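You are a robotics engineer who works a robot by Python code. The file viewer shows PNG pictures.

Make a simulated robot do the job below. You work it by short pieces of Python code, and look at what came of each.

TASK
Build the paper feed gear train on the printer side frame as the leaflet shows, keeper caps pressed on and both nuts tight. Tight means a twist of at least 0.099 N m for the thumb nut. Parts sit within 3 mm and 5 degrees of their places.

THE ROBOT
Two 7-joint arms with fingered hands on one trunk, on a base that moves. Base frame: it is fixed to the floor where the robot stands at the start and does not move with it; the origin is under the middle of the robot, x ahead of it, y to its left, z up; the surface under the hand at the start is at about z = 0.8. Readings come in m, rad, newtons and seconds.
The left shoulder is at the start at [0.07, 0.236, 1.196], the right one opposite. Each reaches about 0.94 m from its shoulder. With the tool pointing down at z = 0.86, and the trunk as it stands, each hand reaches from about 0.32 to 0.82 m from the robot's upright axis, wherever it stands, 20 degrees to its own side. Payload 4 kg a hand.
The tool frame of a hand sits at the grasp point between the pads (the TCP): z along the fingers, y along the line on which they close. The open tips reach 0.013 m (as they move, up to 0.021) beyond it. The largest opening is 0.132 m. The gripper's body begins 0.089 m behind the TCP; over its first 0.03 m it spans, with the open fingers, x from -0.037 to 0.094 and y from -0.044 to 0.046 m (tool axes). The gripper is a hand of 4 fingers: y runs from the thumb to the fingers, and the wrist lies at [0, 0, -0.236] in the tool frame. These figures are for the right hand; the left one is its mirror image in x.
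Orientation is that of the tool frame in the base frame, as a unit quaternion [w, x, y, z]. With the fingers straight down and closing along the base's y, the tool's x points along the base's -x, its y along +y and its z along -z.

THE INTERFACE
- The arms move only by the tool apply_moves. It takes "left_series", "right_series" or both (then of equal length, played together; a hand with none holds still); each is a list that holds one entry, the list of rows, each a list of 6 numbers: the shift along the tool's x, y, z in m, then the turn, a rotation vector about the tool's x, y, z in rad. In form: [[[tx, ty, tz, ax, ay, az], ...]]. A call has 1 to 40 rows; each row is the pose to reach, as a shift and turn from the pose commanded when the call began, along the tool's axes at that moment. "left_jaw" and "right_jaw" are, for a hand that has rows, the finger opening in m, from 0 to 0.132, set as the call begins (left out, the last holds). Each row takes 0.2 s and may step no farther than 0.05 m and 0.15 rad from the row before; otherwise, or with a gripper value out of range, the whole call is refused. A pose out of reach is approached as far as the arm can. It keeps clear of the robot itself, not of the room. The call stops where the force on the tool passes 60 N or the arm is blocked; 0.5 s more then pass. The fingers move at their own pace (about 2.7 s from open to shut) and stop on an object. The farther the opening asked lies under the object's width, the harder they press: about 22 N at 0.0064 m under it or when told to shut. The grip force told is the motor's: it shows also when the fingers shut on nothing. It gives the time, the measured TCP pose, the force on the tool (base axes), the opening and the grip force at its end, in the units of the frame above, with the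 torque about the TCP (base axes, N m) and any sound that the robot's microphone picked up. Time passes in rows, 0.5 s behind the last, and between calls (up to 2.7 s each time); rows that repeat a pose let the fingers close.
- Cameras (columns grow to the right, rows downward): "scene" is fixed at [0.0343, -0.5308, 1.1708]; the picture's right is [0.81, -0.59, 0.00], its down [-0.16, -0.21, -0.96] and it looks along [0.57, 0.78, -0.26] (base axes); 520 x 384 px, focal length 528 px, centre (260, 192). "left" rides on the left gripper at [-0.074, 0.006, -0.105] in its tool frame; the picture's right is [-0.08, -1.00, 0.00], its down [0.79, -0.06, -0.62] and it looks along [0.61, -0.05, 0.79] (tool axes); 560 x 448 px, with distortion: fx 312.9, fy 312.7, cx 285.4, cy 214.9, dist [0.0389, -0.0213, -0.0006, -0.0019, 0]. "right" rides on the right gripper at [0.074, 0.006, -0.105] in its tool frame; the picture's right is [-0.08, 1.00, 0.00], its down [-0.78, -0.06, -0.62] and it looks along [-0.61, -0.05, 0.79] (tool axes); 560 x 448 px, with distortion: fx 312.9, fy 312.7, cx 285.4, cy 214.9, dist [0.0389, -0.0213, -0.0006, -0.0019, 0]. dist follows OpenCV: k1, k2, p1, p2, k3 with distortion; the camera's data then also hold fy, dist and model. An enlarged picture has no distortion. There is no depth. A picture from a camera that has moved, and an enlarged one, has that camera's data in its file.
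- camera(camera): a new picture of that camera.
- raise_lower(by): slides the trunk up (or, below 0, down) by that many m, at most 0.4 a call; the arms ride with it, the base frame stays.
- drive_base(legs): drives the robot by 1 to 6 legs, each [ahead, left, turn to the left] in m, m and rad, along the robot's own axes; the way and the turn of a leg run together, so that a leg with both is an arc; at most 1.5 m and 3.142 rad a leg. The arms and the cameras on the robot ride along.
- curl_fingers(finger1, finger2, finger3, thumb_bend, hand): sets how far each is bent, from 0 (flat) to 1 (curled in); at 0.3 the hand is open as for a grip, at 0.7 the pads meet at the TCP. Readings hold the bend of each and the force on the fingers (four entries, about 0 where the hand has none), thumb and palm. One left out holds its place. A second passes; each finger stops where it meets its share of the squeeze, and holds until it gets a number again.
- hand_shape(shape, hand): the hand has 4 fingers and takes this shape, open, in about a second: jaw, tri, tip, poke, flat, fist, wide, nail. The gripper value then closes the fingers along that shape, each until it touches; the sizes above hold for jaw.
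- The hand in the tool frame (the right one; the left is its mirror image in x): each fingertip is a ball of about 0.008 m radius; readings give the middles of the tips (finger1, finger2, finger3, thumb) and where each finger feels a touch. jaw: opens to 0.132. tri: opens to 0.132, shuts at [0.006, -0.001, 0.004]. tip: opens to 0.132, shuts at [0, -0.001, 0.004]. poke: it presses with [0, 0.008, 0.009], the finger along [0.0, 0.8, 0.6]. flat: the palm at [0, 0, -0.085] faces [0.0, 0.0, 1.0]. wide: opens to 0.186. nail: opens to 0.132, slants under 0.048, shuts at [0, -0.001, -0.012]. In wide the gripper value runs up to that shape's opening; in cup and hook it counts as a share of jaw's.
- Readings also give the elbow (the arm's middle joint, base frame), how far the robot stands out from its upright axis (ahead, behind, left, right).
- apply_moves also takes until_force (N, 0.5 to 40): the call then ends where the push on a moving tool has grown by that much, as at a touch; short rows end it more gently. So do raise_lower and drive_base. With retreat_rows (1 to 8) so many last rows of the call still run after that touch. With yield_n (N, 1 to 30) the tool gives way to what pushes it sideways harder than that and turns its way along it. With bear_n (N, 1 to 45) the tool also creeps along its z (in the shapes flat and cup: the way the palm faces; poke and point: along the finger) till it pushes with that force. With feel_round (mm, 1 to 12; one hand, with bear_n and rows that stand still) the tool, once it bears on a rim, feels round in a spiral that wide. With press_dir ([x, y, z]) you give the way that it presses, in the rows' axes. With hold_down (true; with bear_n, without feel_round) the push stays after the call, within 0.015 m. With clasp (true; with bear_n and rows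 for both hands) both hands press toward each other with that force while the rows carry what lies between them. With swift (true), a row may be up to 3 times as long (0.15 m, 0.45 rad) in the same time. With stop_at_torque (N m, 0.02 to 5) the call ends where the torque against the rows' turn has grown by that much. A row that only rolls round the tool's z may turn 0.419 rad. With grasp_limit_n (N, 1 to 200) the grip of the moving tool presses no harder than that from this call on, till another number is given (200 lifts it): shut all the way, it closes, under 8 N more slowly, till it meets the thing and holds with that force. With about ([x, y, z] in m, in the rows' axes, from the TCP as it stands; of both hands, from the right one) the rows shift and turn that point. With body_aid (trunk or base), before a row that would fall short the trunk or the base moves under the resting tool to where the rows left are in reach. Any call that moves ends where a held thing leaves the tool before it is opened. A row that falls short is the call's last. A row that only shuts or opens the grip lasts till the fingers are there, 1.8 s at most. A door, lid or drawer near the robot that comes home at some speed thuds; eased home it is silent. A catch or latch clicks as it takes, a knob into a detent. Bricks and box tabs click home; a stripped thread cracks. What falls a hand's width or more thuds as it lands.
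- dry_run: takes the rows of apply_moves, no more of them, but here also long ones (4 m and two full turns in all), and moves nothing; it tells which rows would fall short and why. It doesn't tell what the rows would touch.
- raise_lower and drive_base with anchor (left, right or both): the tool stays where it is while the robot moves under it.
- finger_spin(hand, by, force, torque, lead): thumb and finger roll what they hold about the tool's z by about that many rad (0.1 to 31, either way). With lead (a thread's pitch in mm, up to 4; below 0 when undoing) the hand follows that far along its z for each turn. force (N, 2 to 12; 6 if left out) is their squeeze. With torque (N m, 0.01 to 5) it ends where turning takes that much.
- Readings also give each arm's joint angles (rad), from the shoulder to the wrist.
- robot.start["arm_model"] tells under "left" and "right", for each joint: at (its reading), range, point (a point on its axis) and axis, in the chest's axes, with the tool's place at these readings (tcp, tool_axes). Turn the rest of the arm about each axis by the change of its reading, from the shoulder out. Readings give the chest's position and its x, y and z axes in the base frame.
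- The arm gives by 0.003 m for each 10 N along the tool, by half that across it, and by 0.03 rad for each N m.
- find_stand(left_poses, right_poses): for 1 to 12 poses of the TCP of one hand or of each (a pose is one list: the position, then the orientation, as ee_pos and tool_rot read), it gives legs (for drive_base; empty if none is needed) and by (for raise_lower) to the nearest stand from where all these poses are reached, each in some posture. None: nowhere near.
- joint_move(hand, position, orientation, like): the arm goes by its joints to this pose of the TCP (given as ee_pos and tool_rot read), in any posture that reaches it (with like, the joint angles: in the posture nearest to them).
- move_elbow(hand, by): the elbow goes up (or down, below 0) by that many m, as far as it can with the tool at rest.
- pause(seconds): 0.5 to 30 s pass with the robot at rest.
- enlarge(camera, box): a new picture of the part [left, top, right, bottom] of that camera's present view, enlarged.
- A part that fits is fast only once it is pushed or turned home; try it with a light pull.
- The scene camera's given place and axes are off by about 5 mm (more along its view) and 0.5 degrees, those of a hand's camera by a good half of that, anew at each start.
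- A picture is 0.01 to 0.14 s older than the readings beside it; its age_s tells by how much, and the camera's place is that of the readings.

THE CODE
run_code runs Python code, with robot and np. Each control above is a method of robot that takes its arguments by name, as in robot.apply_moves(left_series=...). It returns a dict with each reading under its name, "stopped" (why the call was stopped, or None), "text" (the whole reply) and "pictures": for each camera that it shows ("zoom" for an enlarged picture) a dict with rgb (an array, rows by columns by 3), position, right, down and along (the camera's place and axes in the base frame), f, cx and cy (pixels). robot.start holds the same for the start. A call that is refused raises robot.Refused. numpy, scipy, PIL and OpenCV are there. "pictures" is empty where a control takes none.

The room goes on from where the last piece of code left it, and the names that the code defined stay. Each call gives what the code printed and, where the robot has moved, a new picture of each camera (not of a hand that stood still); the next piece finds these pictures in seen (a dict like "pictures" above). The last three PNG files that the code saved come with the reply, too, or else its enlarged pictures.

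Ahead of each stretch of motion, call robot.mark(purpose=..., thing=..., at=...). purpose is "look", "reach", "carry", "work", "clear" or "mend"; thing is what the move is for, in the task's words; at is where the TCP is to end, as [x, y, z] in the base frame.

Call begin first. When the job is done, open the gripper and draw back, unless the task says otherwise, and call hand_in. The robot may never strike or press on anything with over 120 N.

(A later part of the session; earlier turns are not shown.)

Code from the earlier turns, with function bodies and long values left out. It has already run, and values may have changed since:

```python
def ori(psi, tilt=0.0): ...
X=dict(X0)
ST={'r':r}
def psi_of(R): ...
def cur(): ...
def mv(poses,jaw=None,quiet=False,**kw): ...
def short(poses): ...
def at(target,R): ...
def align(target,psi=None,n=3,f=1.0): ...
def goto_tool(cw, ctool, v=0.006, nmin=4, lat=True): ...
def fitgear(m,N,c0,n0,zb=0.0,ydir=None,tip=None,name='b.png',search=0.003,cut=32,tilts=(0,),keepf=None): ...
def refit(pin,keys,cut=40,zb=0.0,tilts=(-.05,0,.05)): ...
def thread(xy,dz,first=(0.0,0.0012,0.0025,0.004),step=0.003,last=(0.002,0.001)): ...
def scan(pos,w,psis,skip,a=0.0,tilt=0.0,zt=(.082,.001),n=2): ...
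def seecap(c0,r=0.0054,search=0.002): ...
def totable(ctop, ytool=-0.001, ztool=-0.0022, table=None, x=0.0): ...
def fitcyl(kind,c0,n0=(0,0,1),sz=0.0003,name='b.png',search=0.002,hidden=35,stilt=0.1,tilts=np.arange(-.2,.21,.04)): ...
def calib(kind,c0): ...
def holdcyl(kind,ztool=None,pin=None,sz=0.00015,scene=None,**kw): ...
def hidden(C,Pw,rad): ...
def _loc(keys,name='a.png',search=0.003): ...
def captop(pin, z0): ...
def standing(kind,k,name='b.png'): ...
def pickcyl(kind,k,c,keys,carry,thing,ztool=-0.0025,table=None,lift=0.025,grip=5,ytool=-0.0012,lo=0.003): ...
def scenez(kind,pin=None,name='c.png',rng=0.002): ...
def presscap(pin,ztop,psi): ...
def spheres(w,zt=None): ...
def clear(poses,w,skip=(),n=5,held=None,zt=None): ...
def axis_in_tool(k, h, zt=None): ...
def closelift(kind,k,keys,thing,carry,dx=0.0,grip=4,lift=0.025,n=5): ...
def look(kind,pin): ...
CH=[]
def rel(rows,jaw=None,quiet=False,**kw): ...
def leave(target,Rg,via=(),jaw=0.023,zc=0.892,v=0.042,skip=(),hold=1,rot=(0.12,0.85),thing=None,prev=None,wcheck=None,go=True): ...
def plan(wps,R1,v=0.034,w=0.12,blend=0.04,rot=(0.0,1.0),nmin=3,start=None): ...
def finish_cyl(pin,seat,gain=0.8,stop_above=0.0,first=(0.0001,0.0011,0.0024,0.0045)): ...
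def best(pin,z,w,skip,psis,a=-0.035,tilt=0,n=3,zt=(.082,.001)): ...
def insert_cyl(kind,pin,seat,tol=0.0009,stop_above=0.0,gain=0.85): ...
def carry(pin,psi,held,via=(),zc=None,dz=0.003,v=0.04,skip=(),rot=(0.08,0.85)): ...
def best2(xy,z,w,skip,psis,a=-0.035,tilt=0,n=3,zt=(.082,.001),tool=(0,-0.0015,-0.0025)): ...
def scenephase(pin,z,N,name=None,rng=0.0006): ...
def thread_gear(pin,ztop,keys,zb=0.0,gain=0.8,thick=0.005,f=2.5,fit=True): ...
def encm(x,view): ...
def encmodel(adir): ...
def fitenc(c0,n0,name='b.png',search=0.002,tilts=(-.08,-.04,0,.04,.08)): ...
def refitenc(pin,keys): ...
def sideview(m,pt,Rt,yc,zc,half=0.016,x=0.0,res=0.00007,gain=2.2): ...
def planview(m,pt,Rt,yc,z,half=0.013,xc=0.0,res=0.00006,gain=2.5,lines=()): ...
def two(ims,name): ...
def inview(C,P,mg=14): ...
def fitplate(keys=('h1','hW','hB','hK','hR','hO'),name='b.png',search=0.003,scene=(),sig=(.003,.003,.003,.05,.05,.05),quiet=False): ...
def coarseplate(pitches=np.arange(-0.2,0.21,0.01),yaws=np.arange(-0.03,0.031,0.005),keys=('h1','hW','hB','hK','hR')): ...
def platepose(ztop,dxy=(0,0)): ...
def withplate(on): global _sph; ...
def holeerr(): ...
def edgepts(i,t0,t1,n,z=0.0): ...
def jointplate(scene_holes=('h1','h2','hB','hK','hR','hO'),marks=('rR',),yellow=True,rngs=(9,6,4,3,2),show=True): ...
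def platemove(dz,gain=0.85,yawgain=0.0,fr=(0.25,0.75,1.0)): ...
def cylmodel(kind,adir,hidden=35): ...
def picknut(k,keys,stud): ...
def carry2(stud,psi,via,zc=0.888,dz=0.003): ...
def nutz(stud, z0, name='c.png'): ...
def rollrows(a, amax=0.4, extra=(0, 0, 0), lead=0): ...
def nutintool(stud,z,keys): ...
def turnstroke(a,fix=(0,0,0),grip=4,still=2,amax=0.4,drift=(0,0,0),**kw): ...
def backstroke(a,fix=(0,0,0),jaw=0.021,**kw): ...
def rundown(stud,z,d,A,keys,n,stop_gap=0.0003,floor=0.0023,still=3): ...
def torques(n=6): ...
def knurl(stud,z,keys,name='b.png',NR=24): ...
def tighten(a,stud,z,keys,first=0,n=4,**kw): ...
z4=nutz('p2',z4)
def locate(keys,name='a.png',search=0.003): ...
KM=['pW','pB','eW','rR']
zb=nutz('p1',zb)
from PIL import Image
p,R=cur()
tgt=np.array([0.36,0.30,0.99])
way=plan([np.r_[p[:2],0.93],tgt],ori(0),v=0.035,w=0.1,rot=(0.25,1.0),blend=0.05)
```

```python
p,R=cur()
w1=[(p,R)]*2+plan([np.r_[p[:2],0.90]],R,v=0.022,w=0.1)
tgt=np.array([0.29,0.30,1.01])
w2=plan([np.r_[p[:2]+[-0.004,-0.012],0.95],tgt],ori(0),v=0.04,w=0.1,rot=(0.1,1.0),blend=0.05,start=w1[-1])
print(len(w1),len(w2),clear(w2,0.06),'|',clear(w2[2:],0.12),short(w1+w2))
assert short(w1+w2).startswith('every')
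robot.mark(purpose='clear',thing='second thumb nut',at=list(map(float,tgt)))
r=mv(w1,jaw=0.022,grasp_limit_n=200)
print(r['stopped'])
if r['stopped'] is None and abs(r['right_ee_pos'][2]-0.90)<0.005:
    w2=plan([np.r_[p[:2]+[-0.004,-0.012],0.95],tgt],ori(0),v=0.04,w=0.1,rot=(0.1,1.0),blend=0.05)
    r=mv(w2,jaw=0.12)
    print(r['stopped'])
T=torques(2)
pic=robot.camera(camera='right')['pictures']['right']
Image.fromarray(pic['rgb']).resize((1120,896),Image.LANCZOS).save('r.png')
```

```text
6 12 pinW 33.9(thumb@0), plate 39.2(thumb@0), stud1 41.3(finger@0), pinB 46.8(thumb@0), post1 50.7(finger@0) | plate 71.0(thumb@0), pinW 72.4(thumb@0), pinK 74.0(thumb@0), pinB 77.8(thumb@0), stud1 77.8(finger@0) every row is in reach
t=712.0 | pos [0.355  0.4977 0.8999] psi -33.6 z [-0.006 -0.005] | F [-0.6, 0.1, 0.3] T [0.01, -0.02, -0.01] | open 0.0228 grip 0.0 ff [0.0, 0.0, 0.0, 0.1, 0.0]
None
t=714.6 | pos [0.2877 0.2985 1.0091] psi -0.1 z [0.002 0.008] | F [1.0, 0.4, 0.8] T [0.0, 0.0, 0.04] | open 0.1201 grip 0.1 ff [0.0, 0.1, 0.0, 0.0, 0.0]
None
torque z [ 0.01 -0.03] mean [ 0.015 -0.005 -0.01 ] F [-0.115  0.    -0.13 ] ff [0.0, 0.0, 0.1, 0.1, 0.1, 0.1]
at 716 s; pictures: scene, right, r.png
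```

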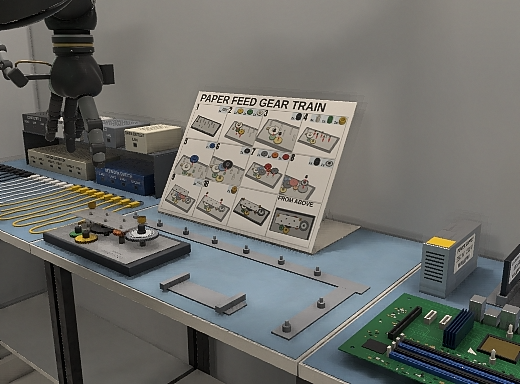

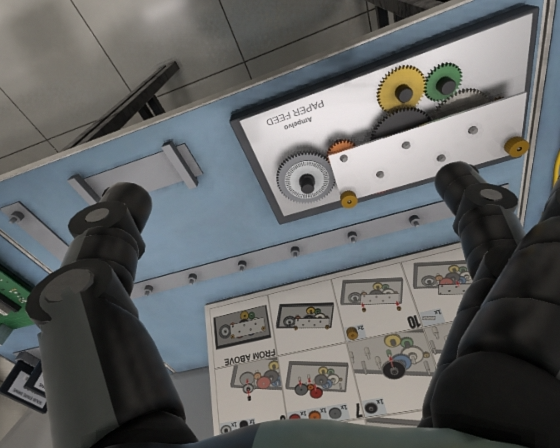

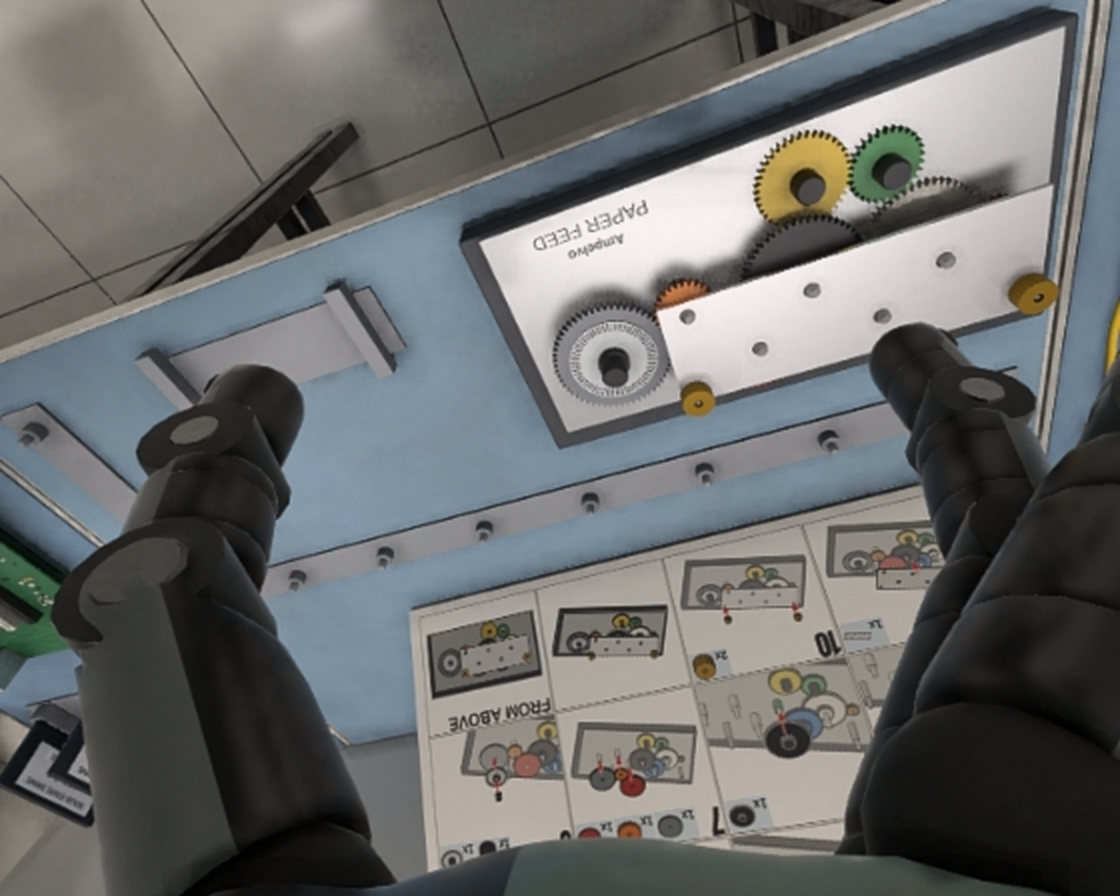

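```python
za=nutz('p1',zb,'c1.png'); zc_=nutz('p2',z4,'c2.png')
def big(cam,box,w=1000):
    a=robot.enlarge(camera=cam,box=box)['pictures']['zoom']['rgb']; im=Image.fromarray(a); return im.resize((w,int(im.height*w/im.width)),Image.LANCZOS)
A=big('scene',[55,185,175,270],1100); A.save('v1.png')
B=big('right',[255,40,545,230],1100).rotate(180); B.save('v2.png')
Cc=big('right',[205,265,415,365],1100).rotate(180); Cc.save('v3.png')
```

```text
collar above plate 0.55 mm
collar above plate 0.56 mm
at 716 s; pictures: v1.png, v2.png, v3.png
```

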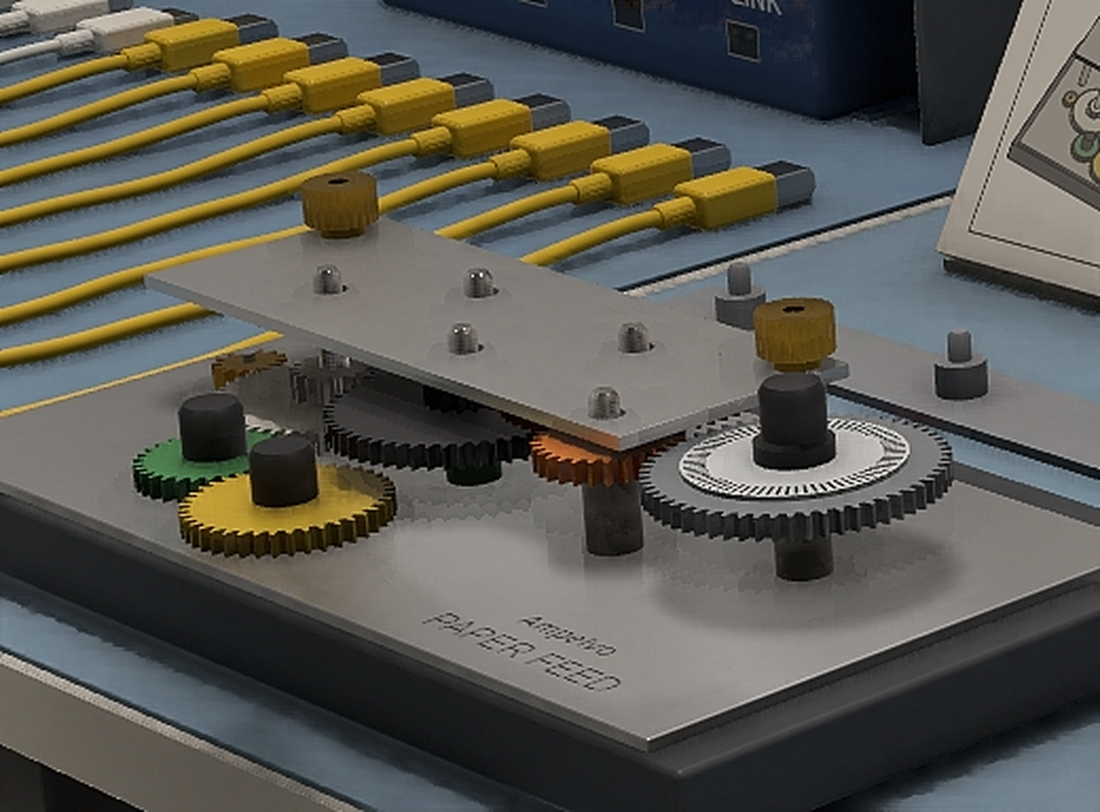

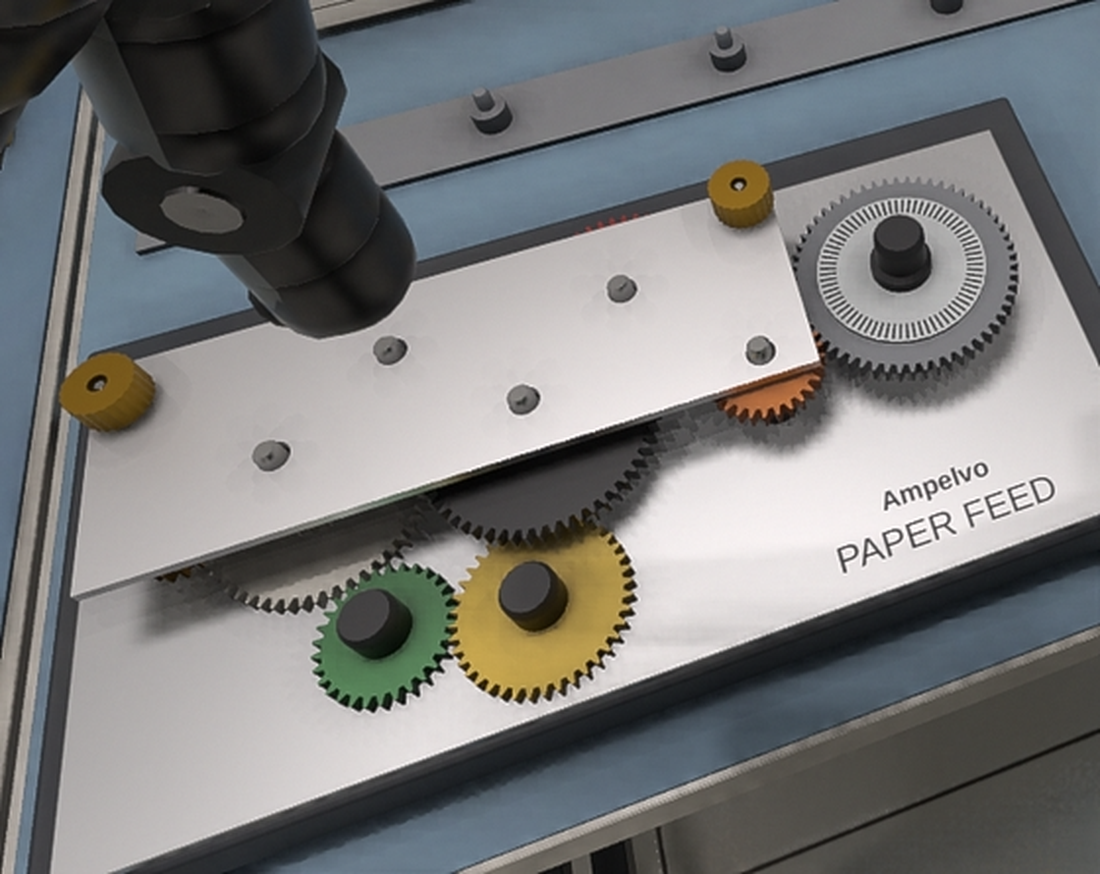

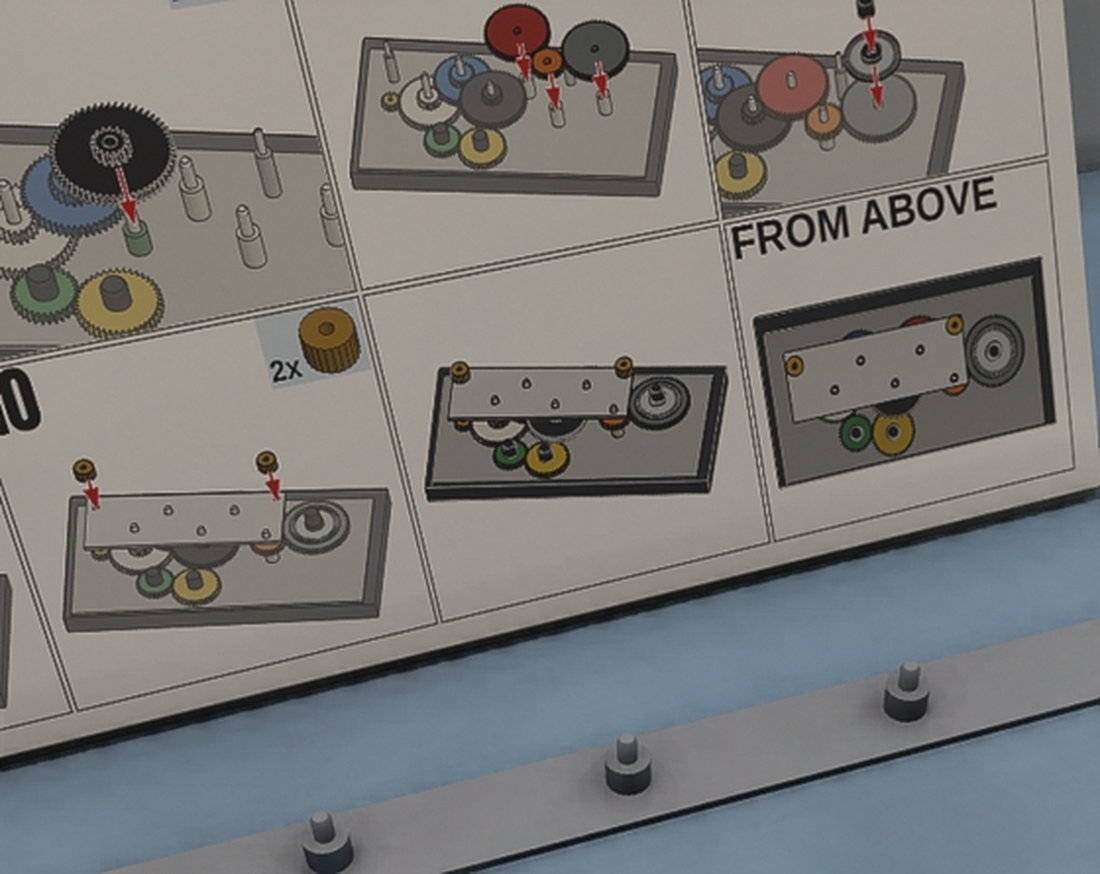

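Request:
hand_in()

```text
Handed in.
```

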